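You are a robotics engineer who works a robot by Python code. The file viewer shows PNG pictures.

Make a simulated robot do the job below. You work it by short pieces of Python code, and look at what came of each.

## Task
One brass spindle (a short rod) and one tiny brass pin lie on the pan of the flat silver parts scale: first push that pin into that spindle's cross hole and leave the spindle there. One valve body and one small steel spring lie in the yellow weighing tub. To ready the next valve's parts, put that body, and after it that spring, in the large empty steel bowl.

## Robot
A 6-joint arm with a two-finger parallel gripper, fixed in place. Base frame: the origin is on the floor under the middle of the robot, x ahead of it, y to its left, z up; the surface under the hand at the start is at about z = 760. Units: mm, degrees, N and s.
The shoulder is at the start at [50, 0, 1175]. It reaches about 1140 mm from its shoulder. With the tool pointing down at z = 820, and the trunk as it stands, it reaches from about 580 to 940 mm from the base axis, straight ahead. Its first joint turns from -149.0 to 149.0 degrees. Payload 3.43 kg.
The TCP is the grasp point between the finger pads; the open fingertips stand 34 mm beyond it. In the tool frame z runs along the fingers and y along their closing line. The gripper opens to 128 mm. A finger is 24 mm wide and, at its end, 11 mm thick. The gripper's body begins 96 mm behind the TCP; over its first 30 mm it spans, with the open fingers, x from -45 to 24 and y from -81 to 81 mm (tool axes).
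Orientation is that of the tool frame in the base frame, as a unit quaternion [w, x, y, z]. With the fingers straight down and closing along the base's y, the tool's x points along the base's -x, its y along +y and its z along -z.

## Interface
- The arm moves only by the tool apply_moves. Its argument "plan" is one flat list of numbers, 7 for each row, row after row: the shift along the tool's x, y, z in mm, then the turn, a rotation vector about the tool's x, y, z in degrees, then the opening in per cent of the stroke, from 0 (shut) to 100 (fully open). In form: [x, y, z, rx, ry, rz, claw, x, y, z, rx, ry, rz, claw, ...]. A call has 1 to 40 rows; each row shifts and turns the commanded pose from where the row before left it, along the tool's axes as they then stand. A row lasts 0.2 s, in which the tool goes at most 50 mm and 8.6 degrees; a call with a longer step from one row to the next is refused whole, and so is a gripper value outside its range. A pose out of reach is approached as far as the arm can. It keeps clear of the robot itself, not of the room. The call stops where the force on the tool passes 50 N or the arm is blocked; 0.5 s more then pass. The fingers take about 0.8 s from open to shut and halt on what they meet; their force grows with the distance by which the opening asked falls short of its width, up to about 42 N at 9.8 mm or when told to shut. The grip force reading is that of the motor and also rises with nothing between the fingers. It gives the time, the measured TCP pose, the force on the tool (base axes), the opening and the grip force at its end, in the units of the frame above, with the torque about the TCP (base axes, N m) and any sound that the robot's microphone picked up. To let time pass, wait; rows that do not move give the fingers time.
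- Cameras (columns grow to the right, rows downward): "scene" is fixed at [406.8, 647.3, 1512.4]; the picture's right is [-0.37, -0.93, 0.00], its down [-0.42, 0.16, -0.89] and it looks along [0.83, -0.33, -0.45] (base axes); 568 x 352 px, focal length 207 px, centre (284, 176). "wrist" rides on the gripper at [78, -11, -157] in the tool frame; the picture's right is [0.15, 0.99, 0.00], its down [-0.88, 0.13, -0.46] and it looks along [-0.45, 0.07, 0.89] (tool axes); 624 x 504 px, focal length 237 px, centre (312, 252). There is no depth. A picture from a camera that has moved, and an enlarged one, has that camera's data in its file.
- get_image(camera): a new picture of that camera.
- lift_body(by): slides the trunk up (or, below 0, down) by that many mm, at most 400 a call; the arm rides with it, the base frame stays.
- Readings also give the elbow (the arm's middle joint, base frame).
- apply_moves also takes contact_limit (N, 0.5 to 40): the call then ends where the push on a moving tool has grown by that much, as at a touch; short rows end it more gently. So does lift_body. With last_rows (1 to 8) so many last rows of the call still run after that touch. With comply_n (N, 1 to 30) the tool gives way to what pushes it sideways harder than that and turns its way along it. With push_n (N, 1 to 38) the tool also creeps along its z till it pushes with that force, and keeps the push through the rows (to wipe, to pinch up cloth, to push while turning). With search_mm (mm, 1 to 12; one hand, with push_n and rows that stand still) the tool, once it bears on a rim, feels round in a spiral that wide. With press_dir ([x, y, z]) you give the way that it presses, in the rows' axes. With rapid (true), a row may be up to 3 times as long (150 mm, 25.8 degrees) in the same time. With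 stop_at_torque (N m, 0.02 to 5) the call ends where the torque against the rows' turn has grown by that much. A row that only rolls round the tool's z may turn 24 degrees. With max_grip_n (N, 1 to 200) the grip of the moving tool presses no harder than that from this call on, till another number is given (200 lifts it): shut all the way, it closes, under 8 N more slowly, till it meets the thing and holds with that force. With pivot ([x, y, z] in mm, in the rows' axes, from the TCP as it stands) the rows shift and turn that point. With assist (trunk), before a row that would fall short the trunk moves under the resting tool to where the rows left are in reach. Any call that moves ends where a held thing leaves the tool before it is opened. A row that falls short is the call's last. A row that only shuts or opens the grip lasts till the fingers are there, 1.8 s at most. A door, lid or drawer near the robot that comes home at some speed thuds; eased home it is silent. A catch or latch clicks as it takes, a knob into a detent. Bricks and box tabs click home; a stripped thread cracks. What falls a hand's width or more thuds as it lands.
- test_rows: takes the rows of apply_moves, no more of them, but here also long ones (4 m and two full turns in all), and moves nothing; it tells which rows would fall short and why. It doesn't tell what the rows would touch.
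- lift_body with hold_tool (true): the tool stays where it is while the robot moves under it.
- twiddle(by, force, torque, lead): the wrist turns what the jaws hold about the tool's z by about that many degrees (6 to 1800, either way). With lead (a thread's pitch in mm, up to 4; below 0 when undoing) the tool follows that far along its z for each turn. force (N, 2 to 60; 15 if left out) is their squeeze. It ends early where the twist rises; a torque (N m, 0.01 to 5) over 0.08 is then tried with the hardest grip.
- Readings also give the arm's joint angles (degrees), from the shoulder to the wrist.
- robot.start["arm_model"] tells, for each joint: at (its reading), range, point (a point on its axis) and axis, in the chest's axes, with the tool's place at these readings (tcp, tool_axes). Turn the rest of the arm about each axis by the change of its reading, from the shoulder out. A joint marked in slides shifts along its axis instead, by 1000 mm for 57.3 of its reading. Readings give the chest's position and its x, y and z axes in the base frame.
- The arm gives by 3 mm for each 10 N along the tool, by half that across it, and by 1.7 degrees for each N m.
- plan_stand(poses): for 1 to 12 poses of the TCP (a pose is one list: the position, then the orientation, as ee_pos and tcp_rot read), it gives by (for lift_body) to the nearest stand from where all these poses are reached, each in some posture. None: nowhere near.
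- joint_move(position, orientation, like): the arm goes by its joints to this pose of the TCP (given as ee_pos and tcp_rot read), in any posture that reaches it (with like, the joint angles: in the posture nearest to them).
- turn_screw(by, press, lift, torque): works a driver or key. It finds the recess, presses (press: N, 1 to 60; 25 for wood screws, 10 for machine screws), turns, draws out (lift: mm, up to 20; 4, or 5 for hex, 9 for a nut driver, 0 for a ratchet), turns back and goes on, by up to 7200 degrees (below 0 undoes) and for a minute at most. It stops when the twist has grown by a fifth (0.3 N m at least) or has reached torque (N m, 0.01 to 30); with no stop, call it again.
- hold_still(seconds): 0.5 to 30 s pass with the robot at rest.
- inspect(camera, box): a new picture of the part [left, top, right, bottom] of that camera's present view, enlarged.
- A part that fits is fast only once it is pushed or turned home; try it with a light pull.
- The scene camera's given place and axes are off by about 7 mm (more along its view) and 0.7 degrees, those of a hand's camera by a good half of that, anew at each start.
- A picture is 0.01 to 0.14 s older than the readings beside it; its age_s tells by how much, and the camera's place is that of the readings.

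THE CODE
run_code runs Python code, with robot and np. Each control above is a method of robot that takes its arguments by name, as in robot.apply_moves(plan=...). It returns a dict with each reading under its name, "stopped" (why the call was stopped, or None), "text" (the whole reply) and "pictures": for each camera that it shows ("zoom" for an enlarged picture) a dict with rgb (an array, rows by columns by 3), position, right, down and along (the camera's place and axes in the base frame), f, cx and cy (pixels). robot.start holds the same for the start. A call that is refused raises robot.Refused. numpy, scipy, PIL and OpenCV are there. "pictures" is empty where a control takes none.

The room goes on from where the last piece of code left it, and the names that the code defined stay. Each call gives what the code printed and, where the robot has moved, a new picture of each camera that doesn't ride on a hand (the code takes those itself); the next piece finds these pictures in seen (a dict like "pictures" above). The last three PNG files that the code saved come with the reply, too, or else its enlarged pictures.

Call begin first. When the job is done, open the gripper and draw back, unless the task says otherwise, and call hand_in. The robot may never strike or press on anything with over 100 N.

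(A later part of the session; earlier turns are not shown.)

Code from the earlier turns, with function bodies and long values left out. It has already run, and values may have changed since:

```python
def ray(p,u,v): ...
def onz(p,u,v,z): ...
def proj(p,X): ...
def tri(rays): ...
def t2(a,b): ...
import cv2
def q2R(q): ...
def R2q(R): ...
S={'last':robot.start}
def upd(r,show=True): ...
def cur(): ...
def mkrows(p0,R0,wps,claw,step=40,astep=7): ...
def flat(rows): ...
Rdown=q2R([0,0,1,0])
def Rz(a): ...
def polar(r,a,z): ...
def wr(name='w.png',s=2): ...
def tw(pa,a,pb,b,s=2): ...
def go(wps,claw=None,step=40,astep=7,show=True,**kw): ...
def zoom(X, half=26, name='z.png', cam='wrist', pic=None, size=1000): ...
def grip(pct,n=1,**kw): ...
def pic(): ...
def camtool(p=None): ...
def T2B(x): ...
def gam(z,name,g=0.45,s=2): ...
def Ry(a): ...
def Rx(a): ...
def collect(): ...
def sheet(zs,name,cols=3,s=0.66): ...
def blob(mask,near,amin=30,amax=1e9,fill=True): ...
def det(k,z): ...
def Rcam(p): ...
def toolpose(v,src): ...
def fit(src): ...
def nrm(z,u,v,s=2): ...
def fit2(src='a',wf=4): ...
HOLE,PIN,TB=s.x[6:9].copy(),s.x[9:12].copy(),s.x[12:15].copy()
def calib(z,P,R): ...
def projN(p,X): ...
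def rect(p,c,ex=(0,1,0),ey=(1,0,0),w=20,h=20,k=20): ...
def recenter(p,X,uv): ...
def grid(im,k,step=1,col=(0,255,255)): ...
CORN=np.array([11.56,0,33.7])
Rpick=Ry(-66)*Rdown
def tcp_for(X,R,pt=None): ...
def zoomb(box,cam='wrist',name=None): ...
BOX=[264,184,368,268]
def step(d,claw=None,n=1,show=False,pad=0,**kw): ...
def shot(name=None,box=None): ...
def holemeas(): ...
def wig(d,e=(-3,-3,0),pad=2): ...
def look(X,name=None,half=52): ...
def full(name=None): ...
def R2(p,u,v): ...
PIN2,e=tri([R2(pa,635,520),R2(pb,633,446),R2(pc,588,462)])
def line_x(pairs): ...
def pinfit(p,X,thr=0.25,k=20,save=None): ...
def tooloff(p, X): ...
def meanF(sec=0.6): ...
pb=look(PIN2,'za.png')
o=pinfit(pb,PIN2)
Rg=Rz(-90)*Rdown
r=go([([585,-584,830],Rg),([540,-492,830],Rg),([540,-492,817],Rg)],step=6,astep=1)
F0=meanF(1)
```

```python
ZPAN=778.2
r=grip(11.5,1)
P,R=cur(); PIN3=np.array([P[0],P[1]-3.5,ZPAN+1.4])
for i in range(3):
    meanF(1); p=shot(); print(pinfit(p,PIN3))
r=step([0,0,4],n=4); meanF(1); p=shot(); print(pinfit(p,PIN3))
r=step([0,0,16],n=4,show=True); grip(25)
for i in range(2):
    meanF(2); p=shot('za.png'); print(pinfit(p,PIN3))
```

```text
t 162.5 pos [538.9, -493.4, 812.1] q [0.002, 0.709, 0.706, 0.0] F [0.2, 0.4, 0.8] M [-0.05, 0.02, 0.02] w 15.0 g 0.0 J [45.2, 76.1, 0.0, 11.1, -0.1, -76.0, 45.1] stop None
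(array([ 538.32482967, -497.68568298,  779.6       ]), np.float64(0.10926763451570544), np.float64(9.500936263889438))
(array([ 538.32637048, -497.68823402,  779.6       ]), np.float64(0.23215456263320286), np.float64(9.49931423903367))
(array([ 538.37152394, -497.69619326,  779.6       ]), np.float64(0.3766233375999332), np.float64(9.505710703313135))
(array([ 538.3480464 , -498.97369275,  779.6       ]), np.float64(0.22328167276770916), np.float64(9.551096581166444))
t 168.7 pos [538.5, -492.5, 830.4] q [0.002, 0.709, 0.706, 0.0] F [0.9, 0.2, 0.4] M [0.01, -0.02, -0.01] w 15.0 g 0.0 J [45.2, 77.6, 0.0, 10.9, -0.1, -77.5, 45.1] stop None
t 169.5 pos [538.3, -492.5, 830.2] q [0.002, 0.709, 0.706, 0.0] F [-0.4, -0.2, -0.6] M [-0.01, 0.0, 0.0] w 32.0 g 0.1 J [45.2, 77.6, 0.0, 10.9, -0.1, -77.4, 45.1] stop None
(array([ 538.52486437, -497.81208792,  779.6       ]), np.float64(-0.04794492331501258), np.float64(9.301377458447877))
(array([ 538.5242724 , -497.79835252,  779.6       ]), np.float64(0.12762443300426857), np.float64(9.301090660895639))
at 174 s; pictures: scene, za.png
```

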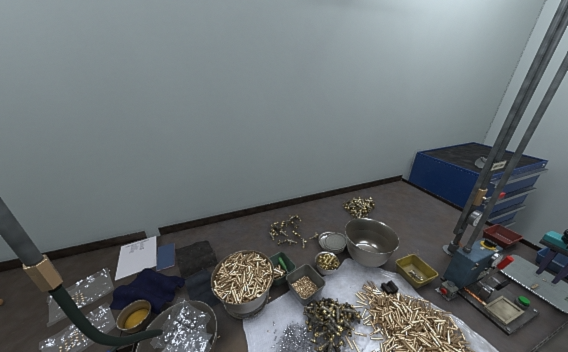

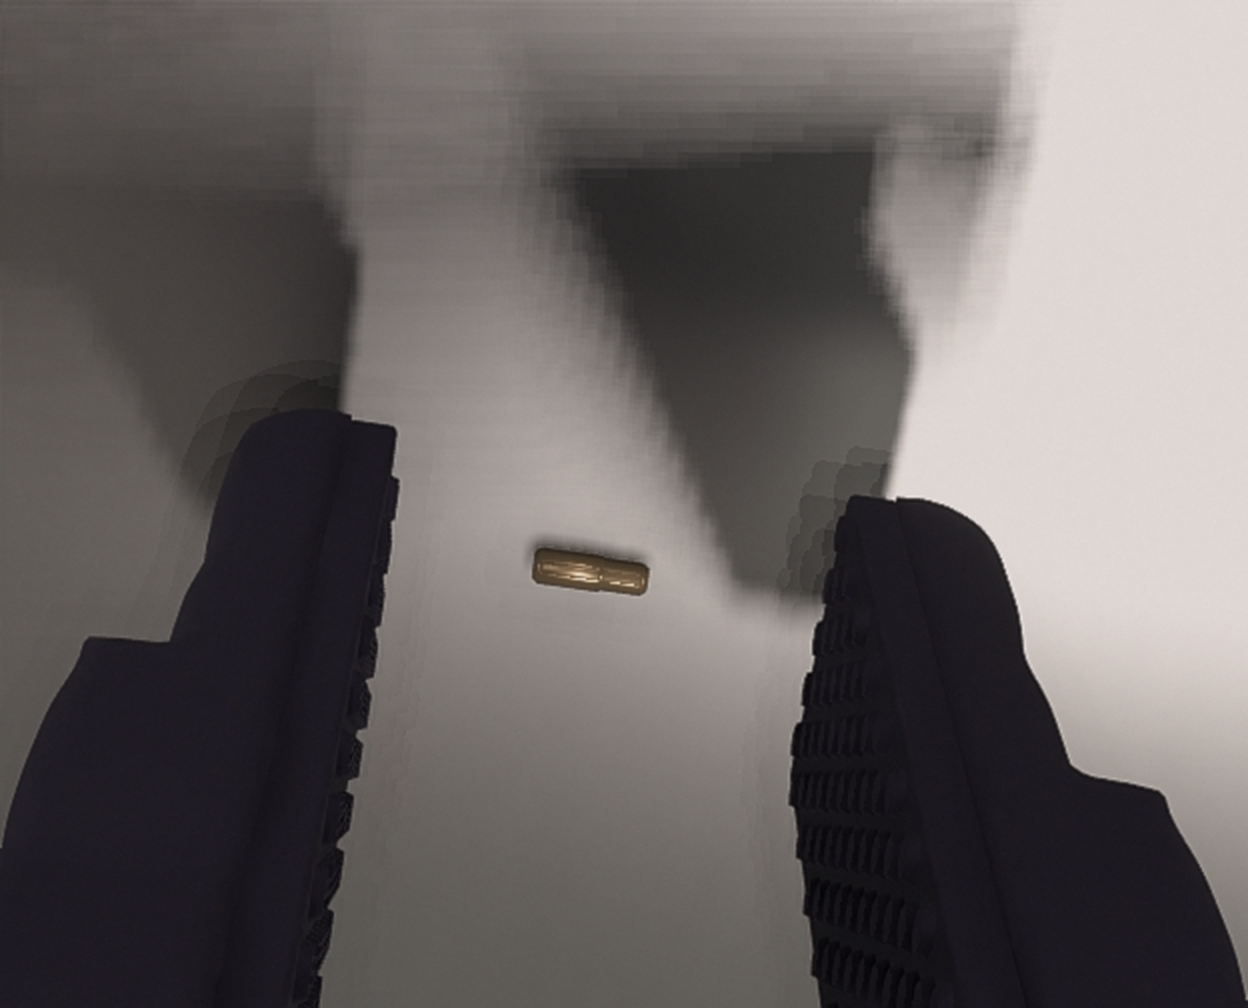

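```python
PIN3=np.array([538.5,-497.9,ZPAN+1.4])
Ppick=tcp_for([PIN3[0]-4.65+3.0,PIN3[1],ZPAN],Rpick); print(Ppick)
est=[]
for wp in [([535,-495,870],Rz(-90)*Rdown),([535,-498,870],Rdown),([520,-498,860],Ry(-30)*Rdown),(Ppick+[0,0,45],Ry(-50)*Rdown),(Ppick+[0,0,30],Rpick)]:
    r=go([wp],claw=14,step=12,astep=4)
    p=look(PIN3,'za.png'); o=pinfit(p,PIN3); print(o); est.append(p)
    if r is None or r['stopped']: break
SB=[521,262,568,291]
sc0=zoomb(SB,cam='scene',name='zb.png'); wr();
```

```text
[ 510.76539367 -497.9         802.46761036]
t 175.6 pos [537.0, -495.5, 870.8] q [-0.002, 0.706, 0.708, -0.001] F [-0.6, 0.4, -0.4] M [0.01, -0.01, -0.02] w 21.9 g 0.0 J [45.5, 80.9, 0.0, 10.6, -0.2, -81.0, 44.3] stop None
(array([ 539.12566681, -497.71755298,  779.6       ]), np.float64(-0.11492224478931908), np.float64(9.301285043137238))
t 181.2 pos [535.2, -497.7, 871.3] q [0.001, 0.0, 1.0, 0.001] F [-0.4, 0.5, -0.4] M [-0.03, -0.01, -0.02] w 17.8 g 0.1 J [45.8, 80.8, 0.0, 10.5, 0.1, -80.8, -45.7] stop None
(array([ 539.37542923, -497.79294825,  779.6       ]), np.float64(0.17204207332384439), np.float64(9.701307484662792))
t 183.7 pos [520.4, -499.1, 860.9] q [0.262, 0.0, 0.965, -0.001] F [0.3, -0.7, 0.4] M [0.0, -0.02, -0.03] w 17.8 g 0.0 J [55.2, 75.5, 0.0, 6.1, 28.4, -60.4, -66.3] stop None
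(array([ 539.8499418 , -497.84107245,  779.6       ]), np.float64(0.37354338243291113), np.float64(11.052698944514251))
t 185.8 pos [509.8, -498.0, 847.1] q [0.421, 0.0, 0.907, 0.0] F [-0.2, 0.5, -0.1] M [0.02, 0.0, 0.0] w 17.8 g 0.2 J [61.3, 68.5, 0.0, 5.1, 55.2, -54.7, -89.5] stop None
(array([ 539.9750569 , -498.22997484,  779.6       ]), np.float64(0.6552507872051624), np.float64(13.003724297219557))
t 187.9 pos [512.1, -496.8, 831.3] q [0.545, 0.001, 0.838, -0.002] F [-0.1, 0.5, 0.2] M [-0.02, -0.01, 0.01] w 17.8 g 0.1 J [64.5, 61.6, 0.0, 6.0, 78.5, -57.1, -109.6] stop None
(array([ 536.07245245, -498.17858722,  779.6       ]), np.float64(1.2020373786979157), np.float64(18.70952052461623))
at 189 s; pictures: scene, za.png, zb.png, w.png
```

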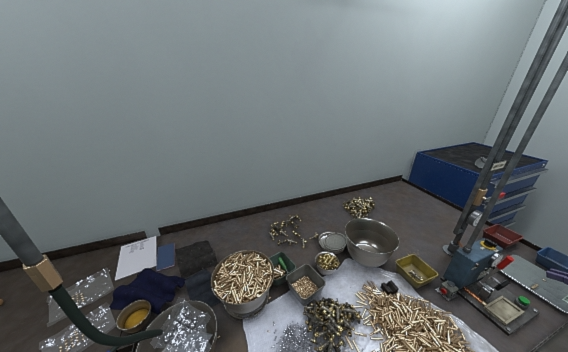

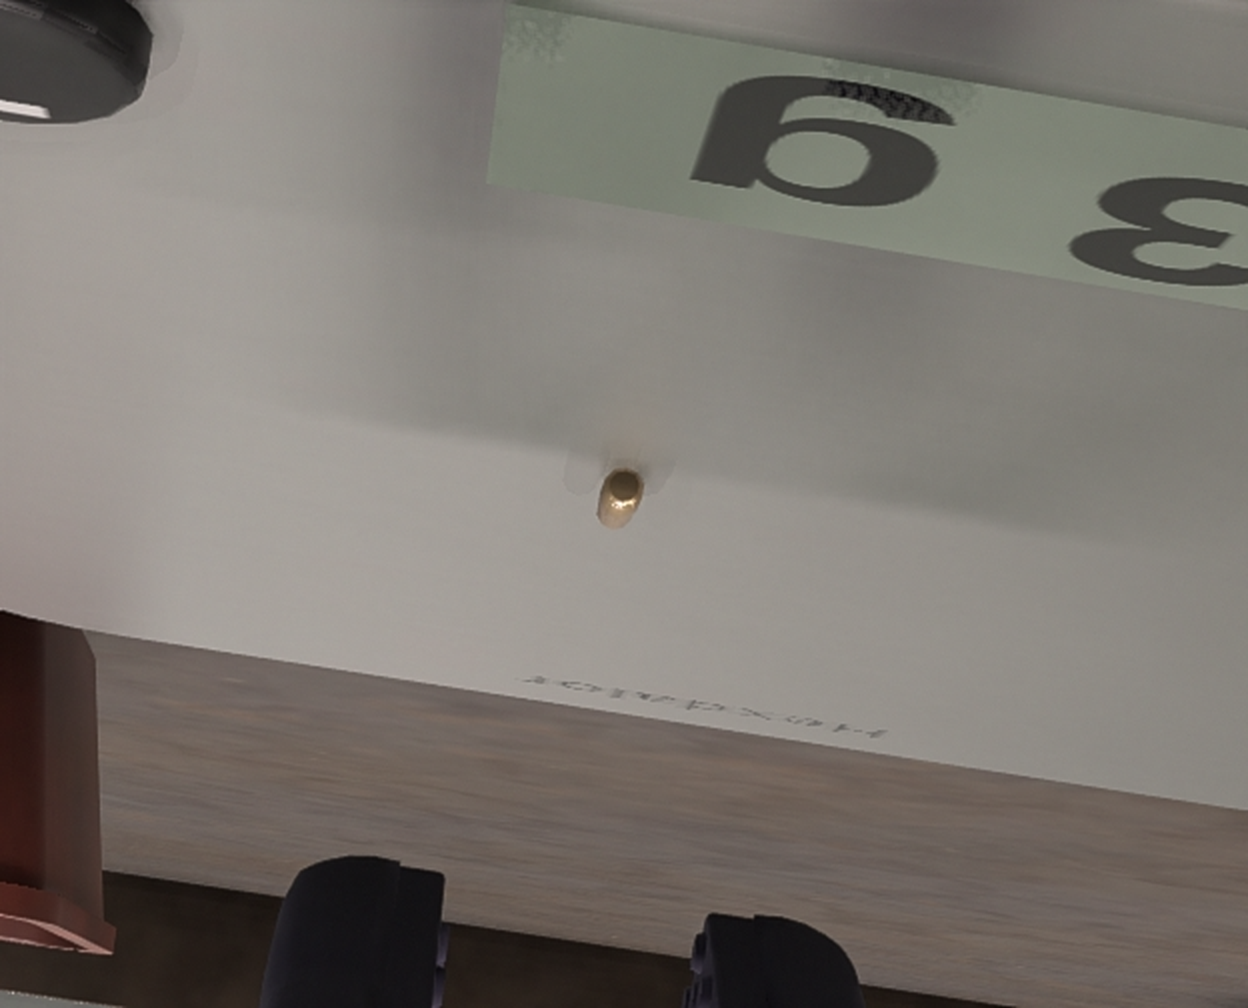

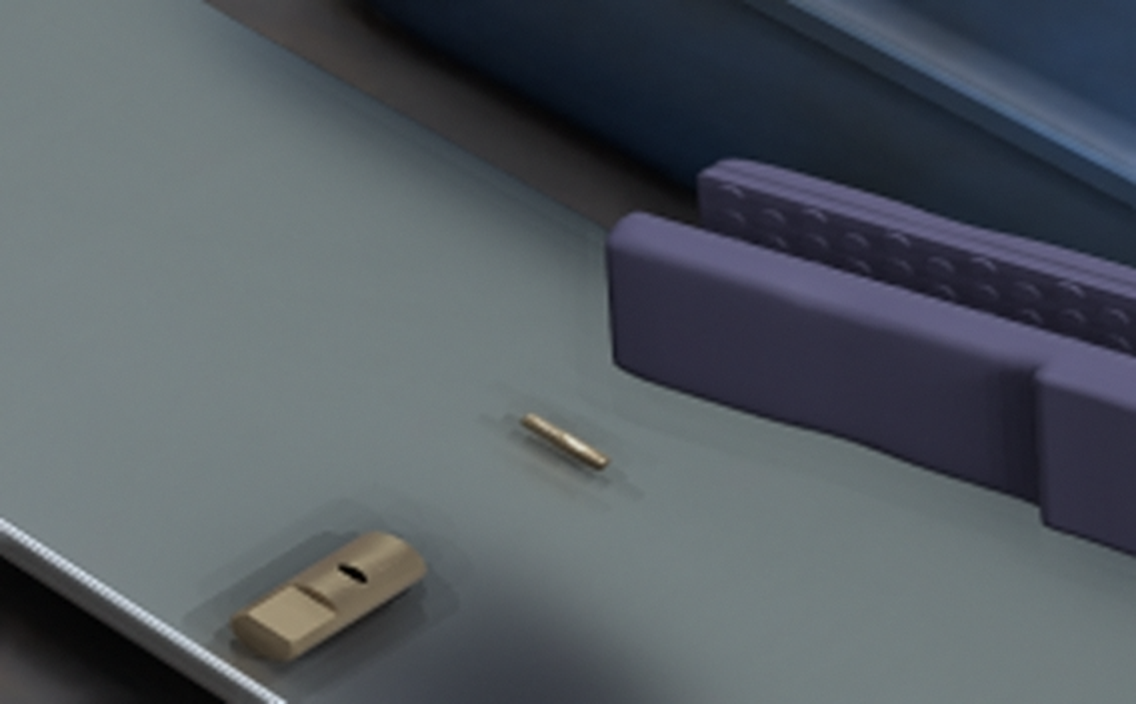

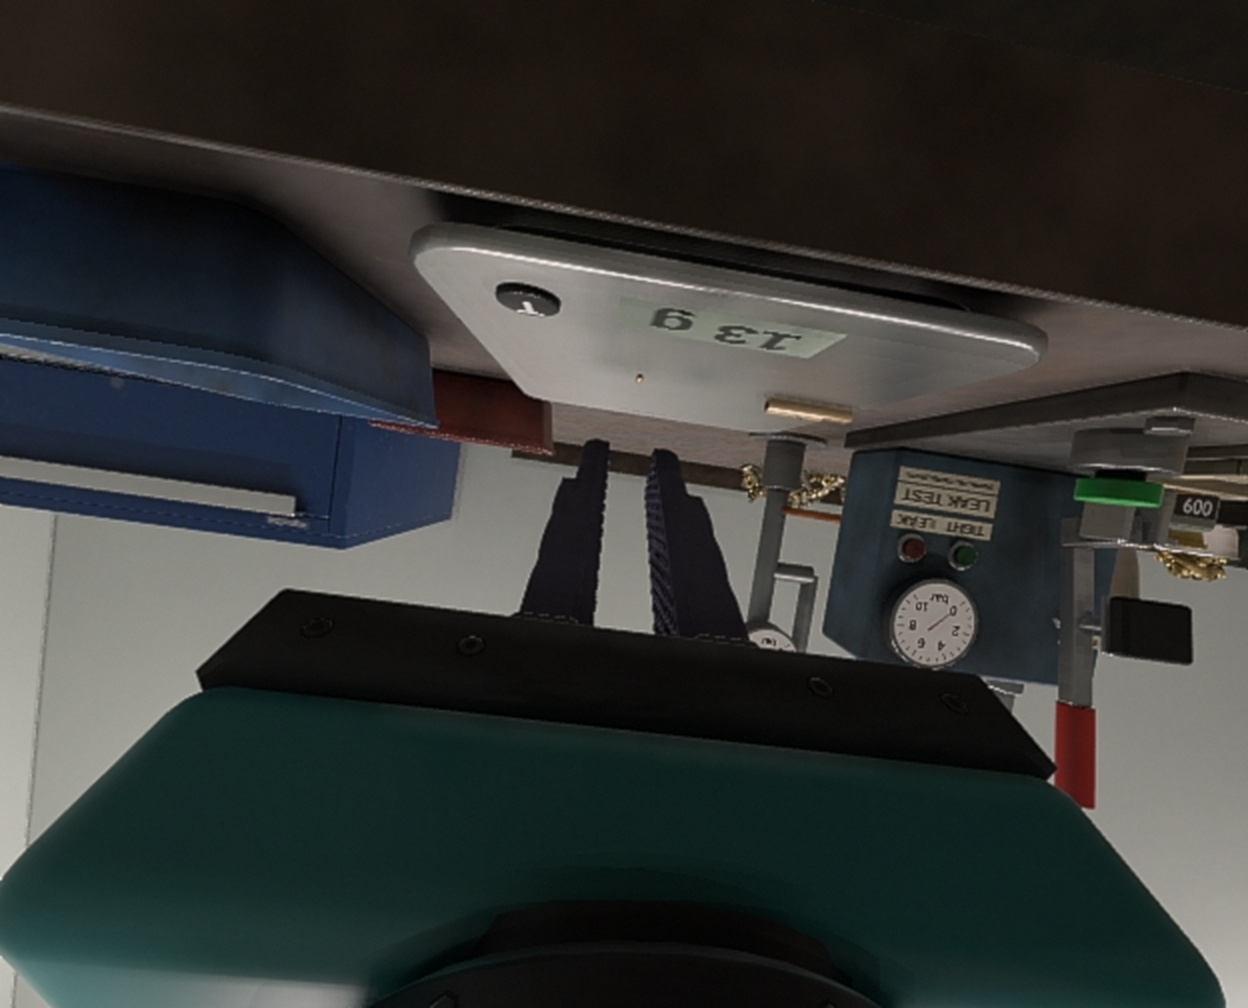

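```python
PIN3=np.array([538.8,-497.9,ZPAN+1.4])
Ppick=tcp_for([PIN3[0]-4.65+3.0,PIN3[1],ZPAN],Rpick)
def posa():
    p=zoomb(BOX); return toolpose(dict(r=S['last'],p=p),'a')
def corner():
    P,R=posa(); return P+R.apply(CORN)
r=go([(Ppick+[0,0,12],Rpick)],claw=9,step=4,contact_limit=4)
meanF(); print(corner().round(2))
r=go([(Ppick+[0,0,4],Rpick)],step=2,contact_limit=4)
F0=meanF(1); print(F0,corner().round(2))
p=shot('za.png'); sc1=zoomb(SB,cam='scene',name='zb.png')
print(projN(p,PIN3-[4.65,0,0])*2)
```

```text
t 190.3 pos [510.3, -498.2, 814.6] q [0.545, 0.0, 0.838, -0.001] F [0.6, 1.0, -0.1] M [0.01, -0.04, -0.05] w 9.4 g 0.1 J [64.7, 60.3, 0.0, 6.5, 79.3, -57.1, -111.2] stop None
[ 536.83 -497.89  791.9 ]
t 192.6 pos [510.0, -497.2, 806.9] q [0.547, 0.001, 0.837, -0.002] F [-0.4, 0.4, -0.5] M [-0.01, 0.02, -0.02] w 11.9 g 0.1 J [64.6, 59.5, 0.0, 6.7, 79.8, -56.9, -112.1] stop None
[-0.27  0.15  0.02] [ 537.57 -497.82  783.47]
[634.32026857 404.60195884]
at 194 s; pictures: scene, za.png, zb.png
```

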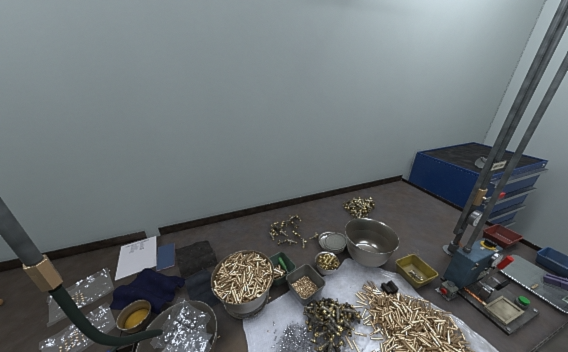

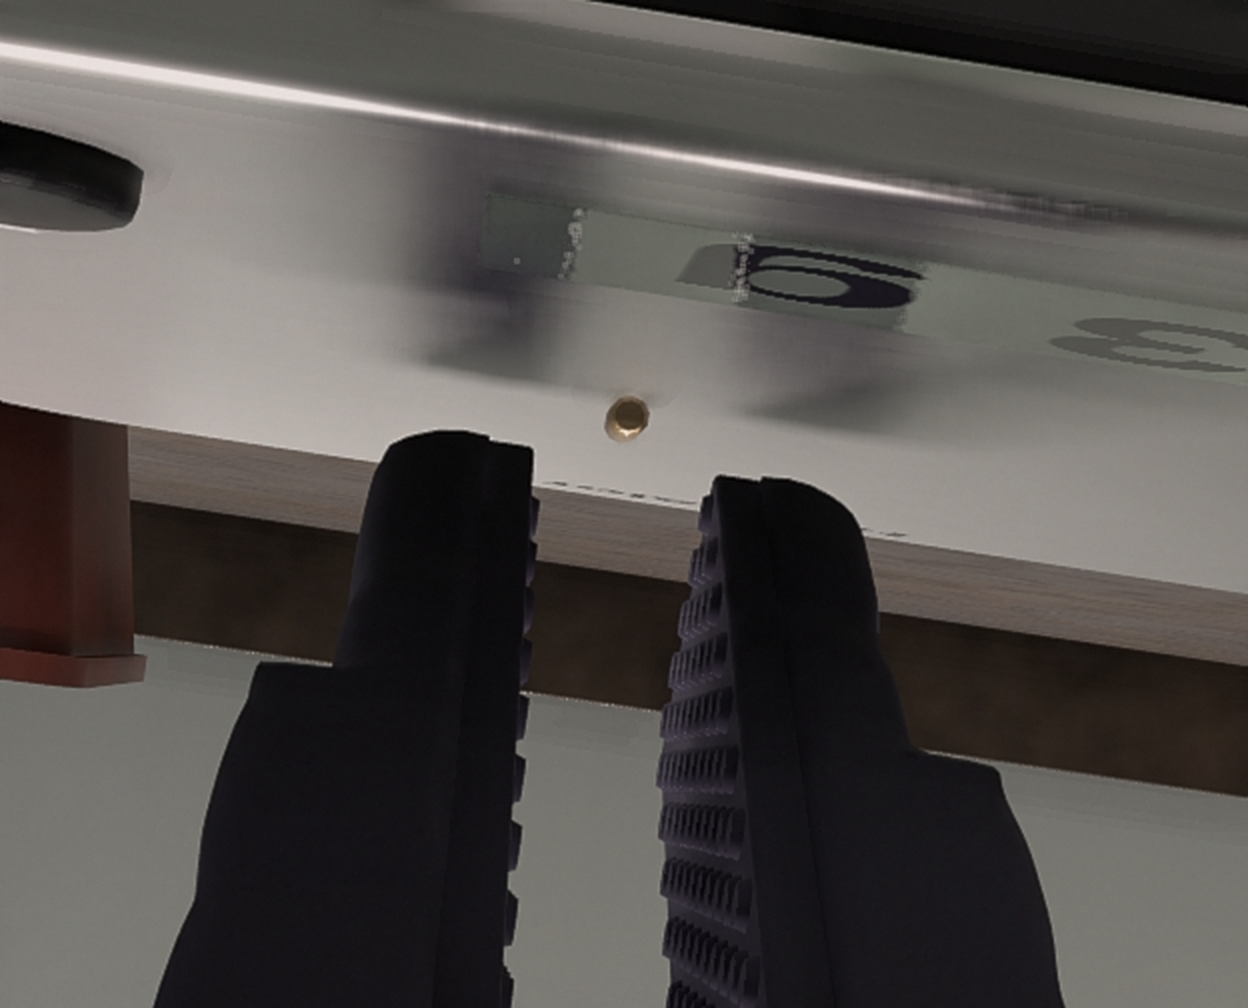

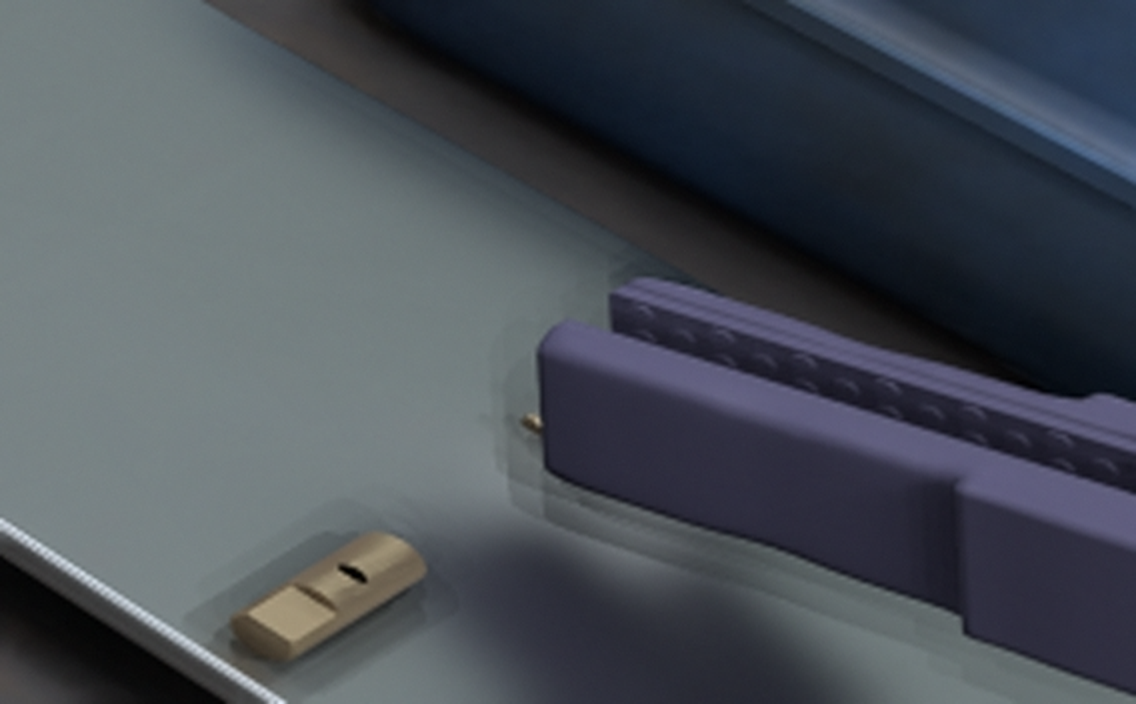

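```python
for i in range(16):
    step([0,0,-1 if i<2 else -.5]); F=meanF()
    print(i,corner().round(2),(F-F0).round(2))
    if F[2]-F0[2]>0.9: break
p=shot('za.png'); sc2=zoomb(SB,cam='scene',name='zb.png')
scc=recenter(sc0,PIN3,np.array([566,442])/2)
print('pin ends',projN(scc,PIN3+[4.65,0,0])*2,projN(scc,PIN3-[4.65,0,0])*2,'hole',projN(scc,HOLE-[0,0,.5])*2)
P,R=posa(); w=S['last']['width']
print('far top corner',projN(scc,P+R.apply([-11.56,-w/2-.8,33.7]))*2,'per mm x',(projN(scc,PIN3+[1,0,0])-projN(scc,PIN3))*2,'y',(projN(scc,PIN3+[0,1,0])-projN(scc,PIN3))*2,'z',(projN(scc,PIN3+[0,0,1])-projN(scc,PIN3))*2)
```

```text
0 [ 537.68 -497.76  781.63] [ 0.13 -0.47  0.18]
1 [ 536.6  -497.98  781.76] [0.37 0.01 0.11]
2 [ 536.6  -497.97  781.77] [0.15 0.17 0.44]
3 [ 536.63 -497.74  780.34] [ 0.21 -0.08  0.33]
4 [ 536.01 -497.35  779.85] [ 0.48 -0.1   0.35]
5 [ 536.01 -497.35  779.85] [ 0.41 -0.22  0.83]
6 [ 536.78 -497.74  779.37] [ 0.52 -0.08  2.46]
pin ends [526.07466568 418.23444075] [606.30587272 465.99207477] hole [353.32373429 574.17222176]
far top corner [596.71280392 305.31347798] per mm x [-8.61802701 -5.12988144] y [-3.19122648  2.03370331] z [ 3.43307834 -4.10418249]
at 201 s; pictures: scene, za.png, zb.png
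```

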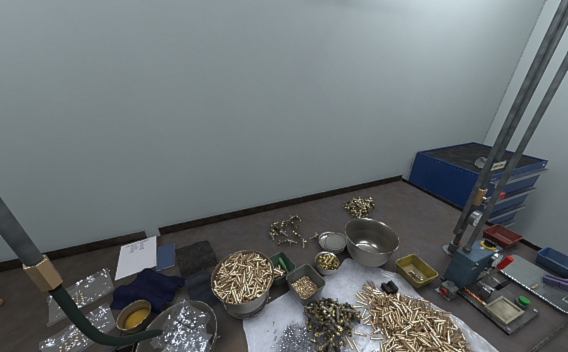

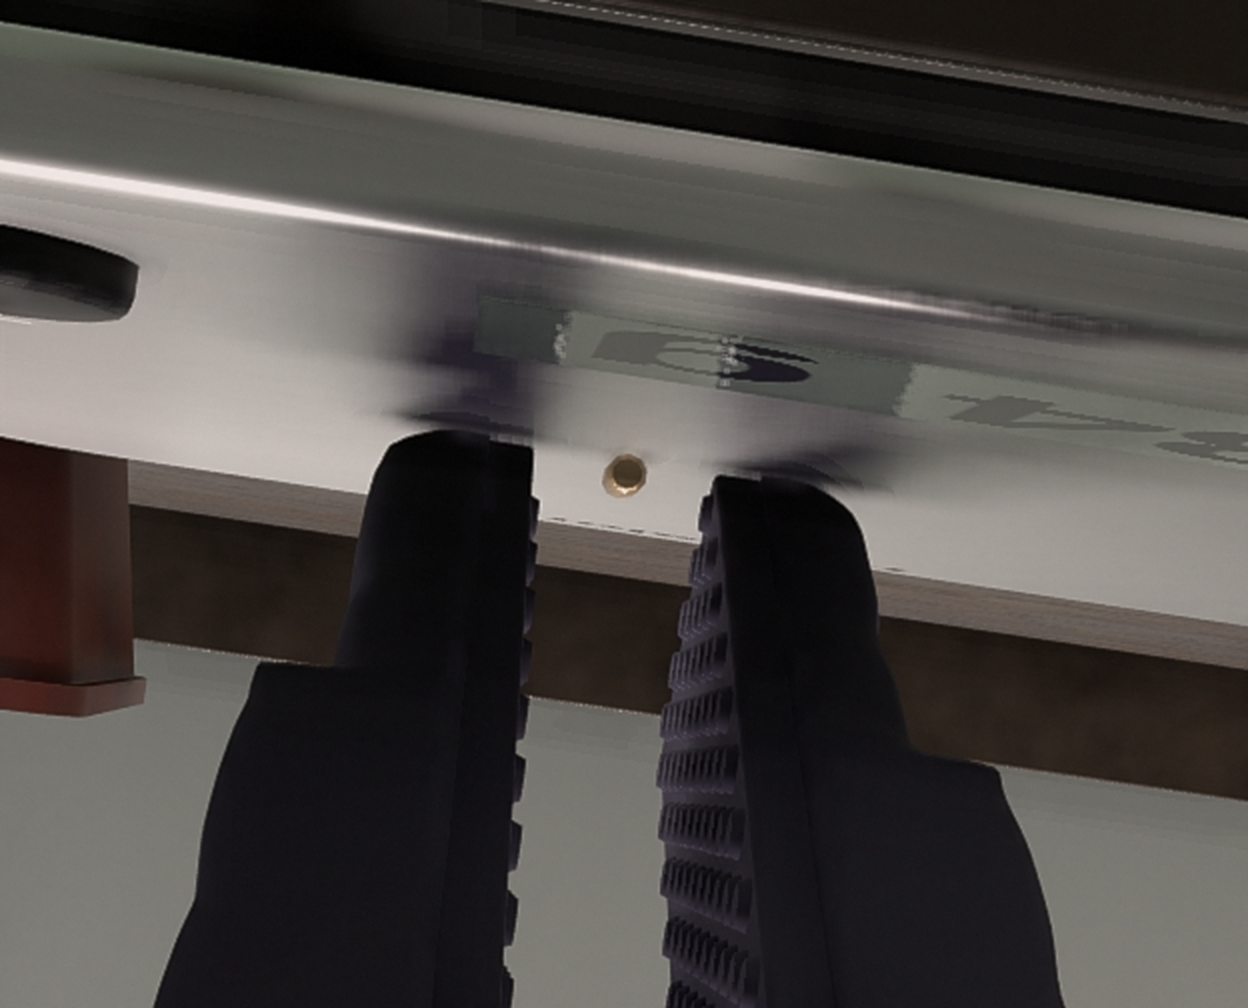

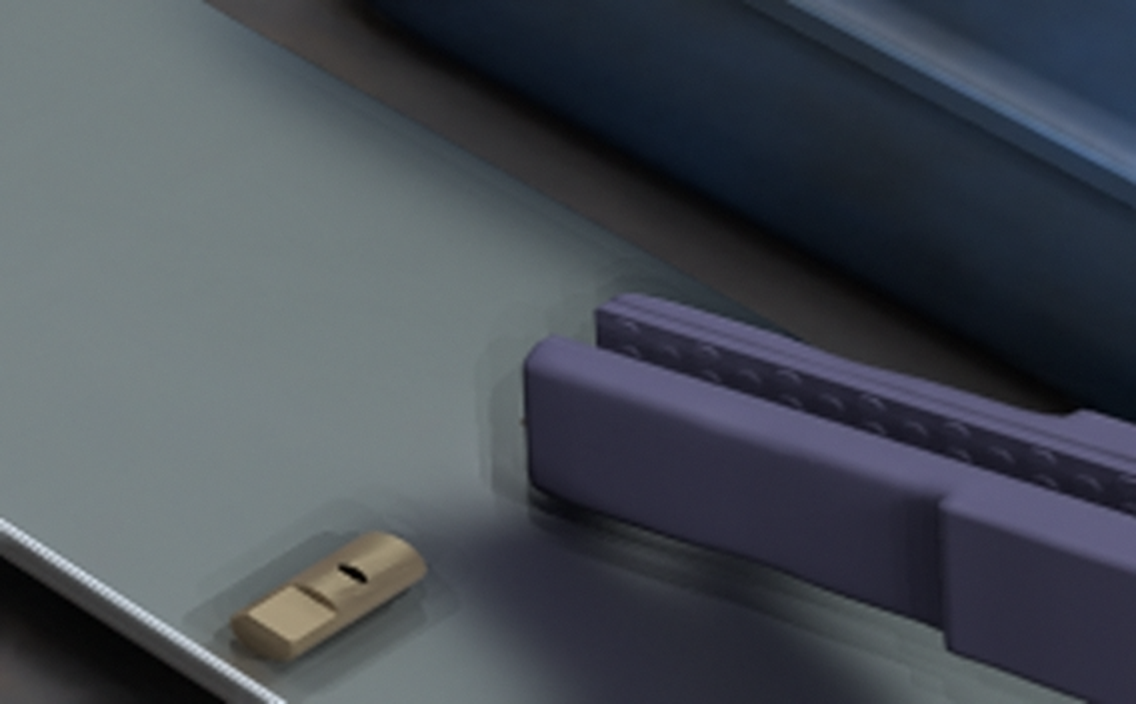

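```python
def tmatch(a,b,box,up=4):
    x0,y0,x1,y1=box
    A=cv2.resize(a['rgb'],None,fx=up,fy=up,interpolation=cv2.INTER_CUBIC).astype(np.float32); B=cv2.resize(b['rgb'],None,fx=up,fy=up,interpolation=cv2.INTER_CUBIC).astype(np.float32)
    T=A[y0*up:y1*up,x0*up:x1*up]; m=25
    X0,Y0=max(0,x0-m)*up,max(0,y0-m)*up
    res=cv2.matchTemplate(B[Y0:(y1+m)*up,X0:(x1+m)*up],T,cv2.TM_CCOEFF_NORMED); _,v,_,l=cv2.minMaxLoc(res)
    return np.array([l[0]+X0-x0*up,l[1]+Y0-y0*up])/up,v
step([0,0,3],n=2); step([1.0,0,0]); meanF()
for i in range(12):
    step([0,0,-1 if i<1 else -.5]); F=meanF()
    print(i,corner().round(2),(F-F0).round(2))
    if F[2]-F0[2]>1.2: break
p=shot('za.png'); sc3=zoomb(SB,cam='scene',name='zb.png')
d,v=tmatch(sc2,sc3,(255,140,380,225)); print(d*2,v)
J=np.array([projN(scc,PIN3+e)-projN(scc,PIN3) for e in np.eye(3)]).T
print('dx,dy',np.linalg.solve(J[:,:2],d))
```

```text
0 [ 538.18 -496.96  780.73] [0.07 0.04 0.38]
1 [ 537.95 -497.05  779.72] [ 0.15 -0.27  0.34]
2 [ 538.   -497.1   779.72] [0.43 0.01 0.04]
3 [ 537.89 -497.85  779.03] [ 0.24 -0.13  2.13]
[-7.  -0.5] 0.996914267539978
dx,dy [0.4670466  0.93223711]
at 207 s; pictures: scene, za.png, zb.png
```

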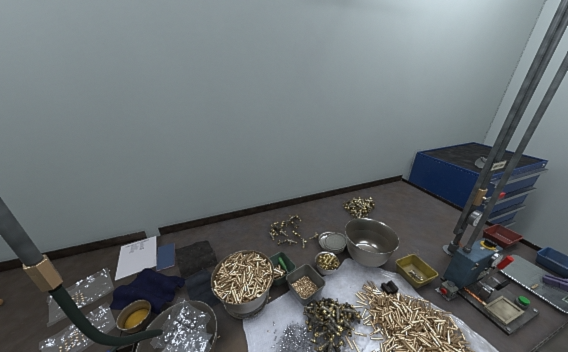

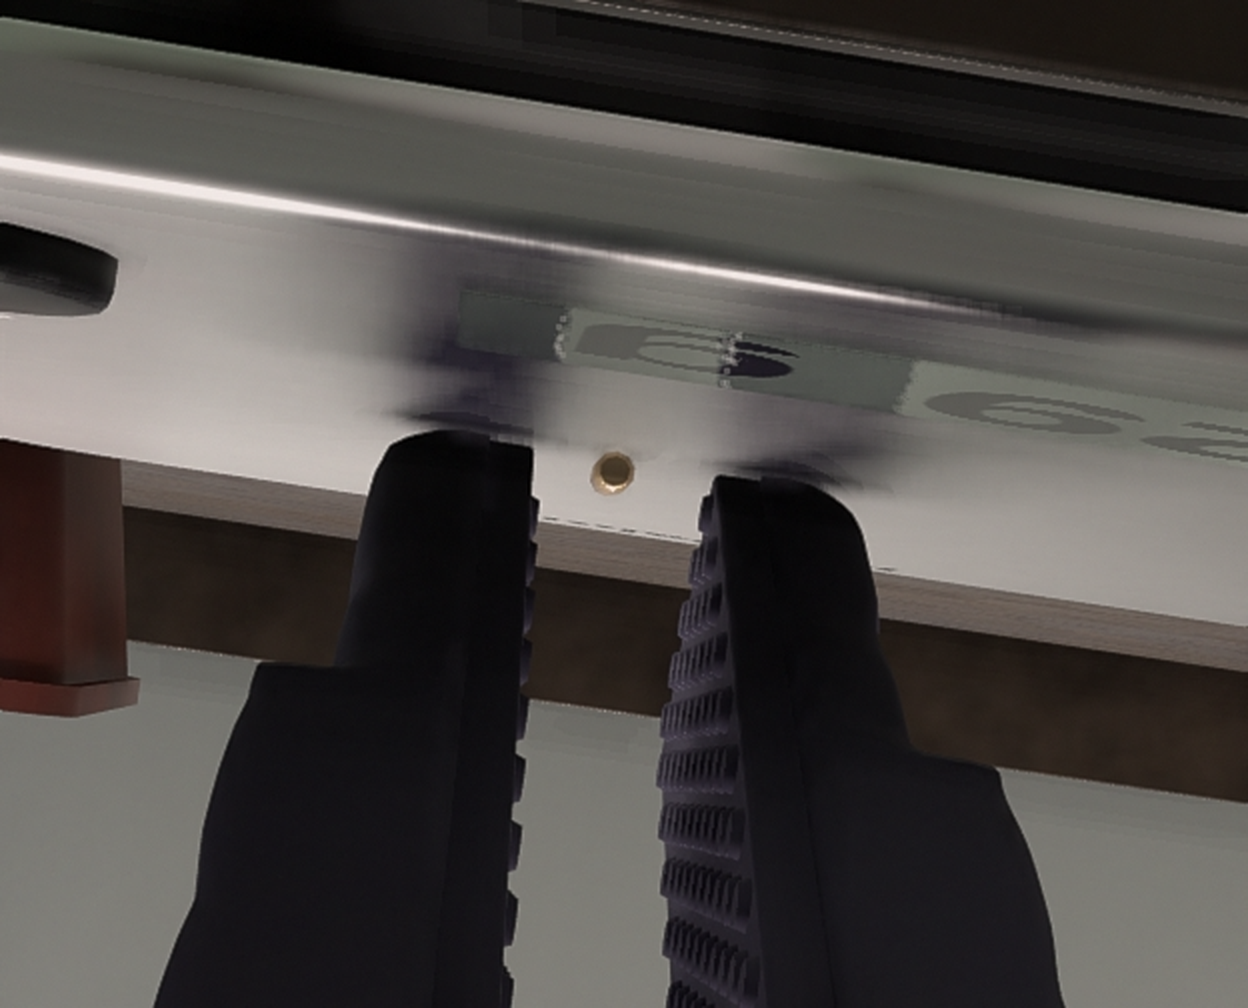

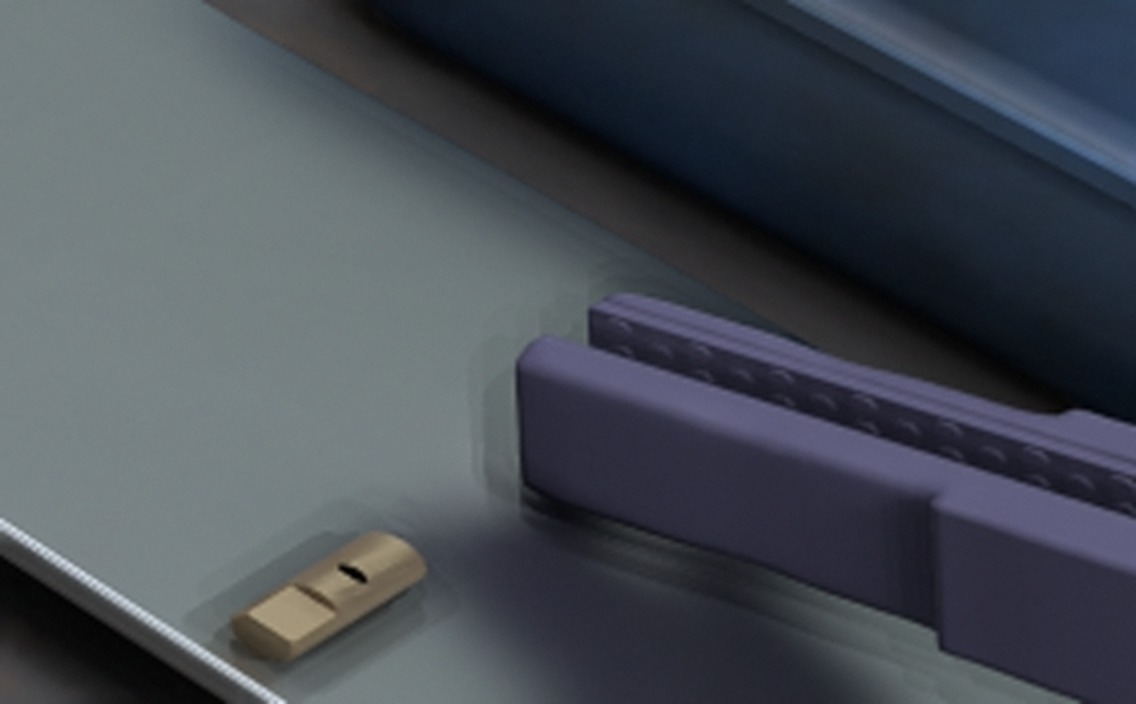

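```python
Ppk,Rpk=posa()
r=grip(3.8,1,max_grip_n=10); print(meanF(),S['last']['width'])
p=shot('za.png',[290,204,342,246])
r=grip(0.6,1); print(meanF(1),S['last']['width'],S['last']['grasp_force'])
g0=shot('zb.png',[290,204,342,246])
```

```text
t 208.1 pos [510.1, -496.1, 802.4] q [0.543, -0.002, 0.84, 0.002] F [0.3, -0.4, 0.1] M [-0.01, -0.03, -0.02] w 9.7 g 0.1 J [64.6, 59.5, 0.0, 7.0, 79.4, -57.3, -111.9] stop None
[-0.06 -0.02  0.11] 3.6
t 210.0 pos [509.6, -496.1, 802.4] q [0.544, -0.002, 0.839, 0.002] F [-0.7, 0.2, 0.4] M [0.02, -0.02, 0.01] w 2.2 g 10.7 J [64.6, 59.4, 0.0, 7.0, 79.4, -57.4, -112.0] stop None
[-0.15  0.01  0.34] 2.2 10.6
at 211 s; pictures: scene, za.png, zb.png
```

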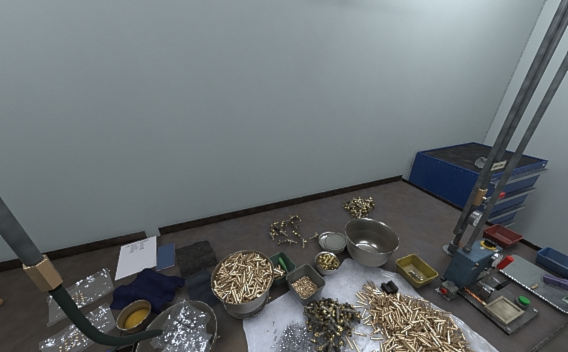

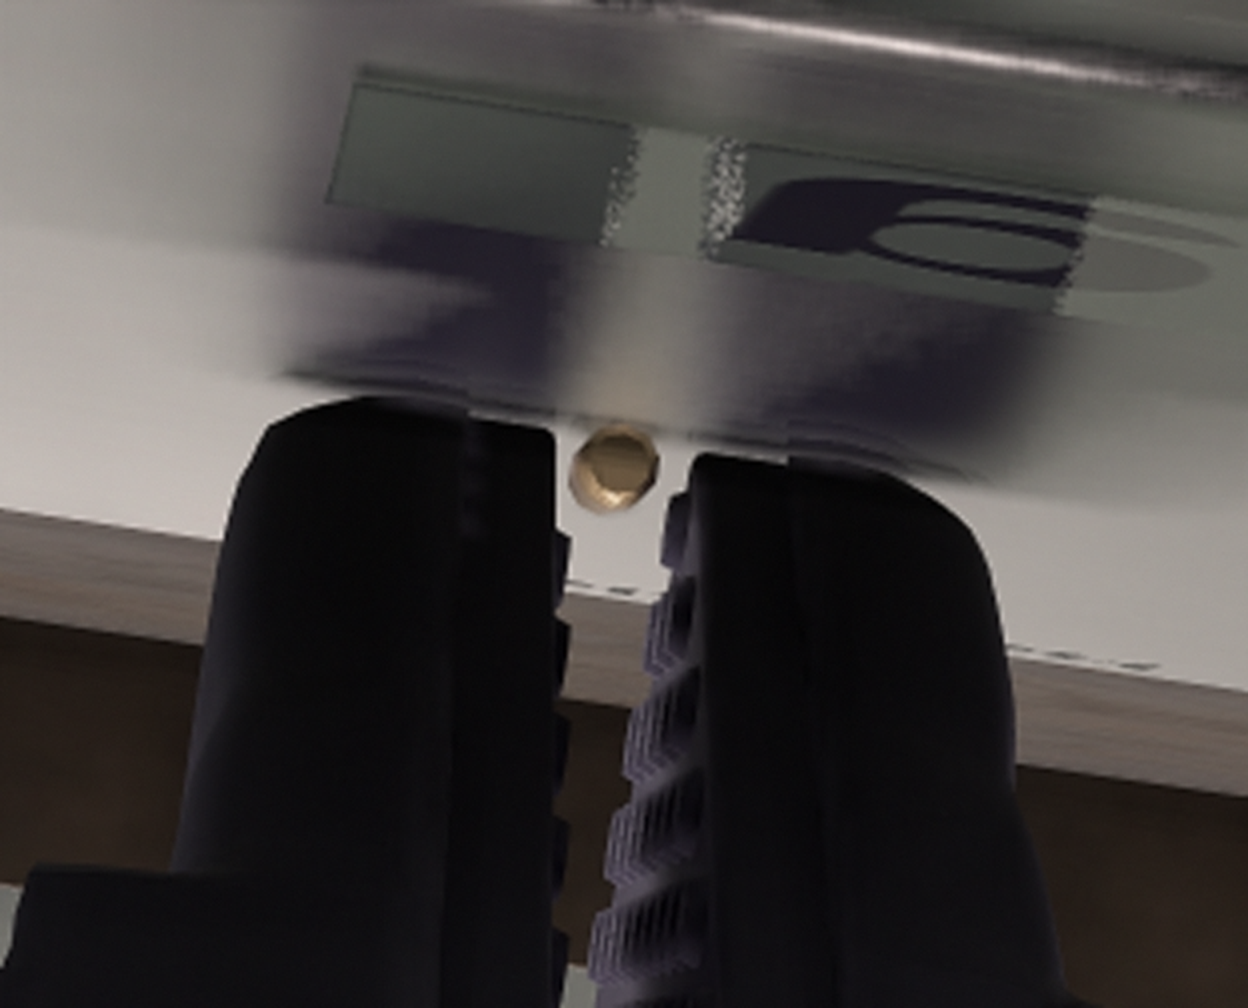

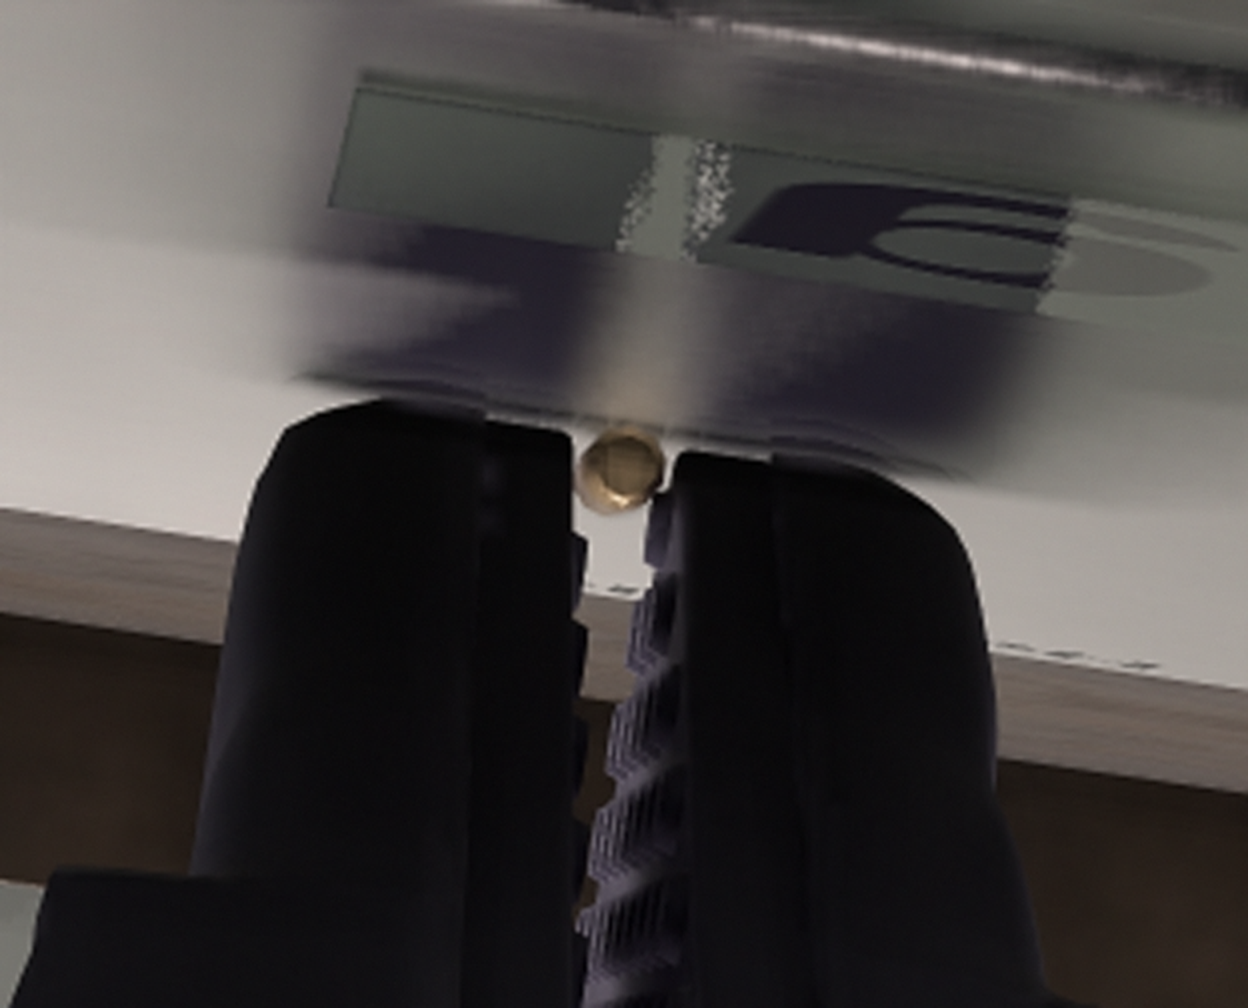

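```python
B2=[290,204,342,246]
Ppk2,Rpk2=posa()
r=step([0,0,3],n=4); print(meanF(1),S['last']['width'],S['last']['grasp_force'])
g1=shot('za.png',B2); print(tmatch(g0,g1,(290,215,332,255)))
r=step([0,0,12],n=6); print(meanF(3),S['last']['width'],S['last']['grasp_force'])
g2=shot('zb.png',B2); print(tmatch(g0,g2,(290,215,332,255)))
sc4=zoomb(SB,cam='scene',name='zc.png')
```

```text
[ 0.2   0.33 -0.21] 2.2 10.2
(array([-0.25,  0.25]), 0.8826321959495544)
[ 0.07 -0.04  0.02] 2.2 11.2
(array([0.  , 0.25]), 0.7909156084060669)
at 218 s; pictures: scene, za.png, zb.png, zc.png
```

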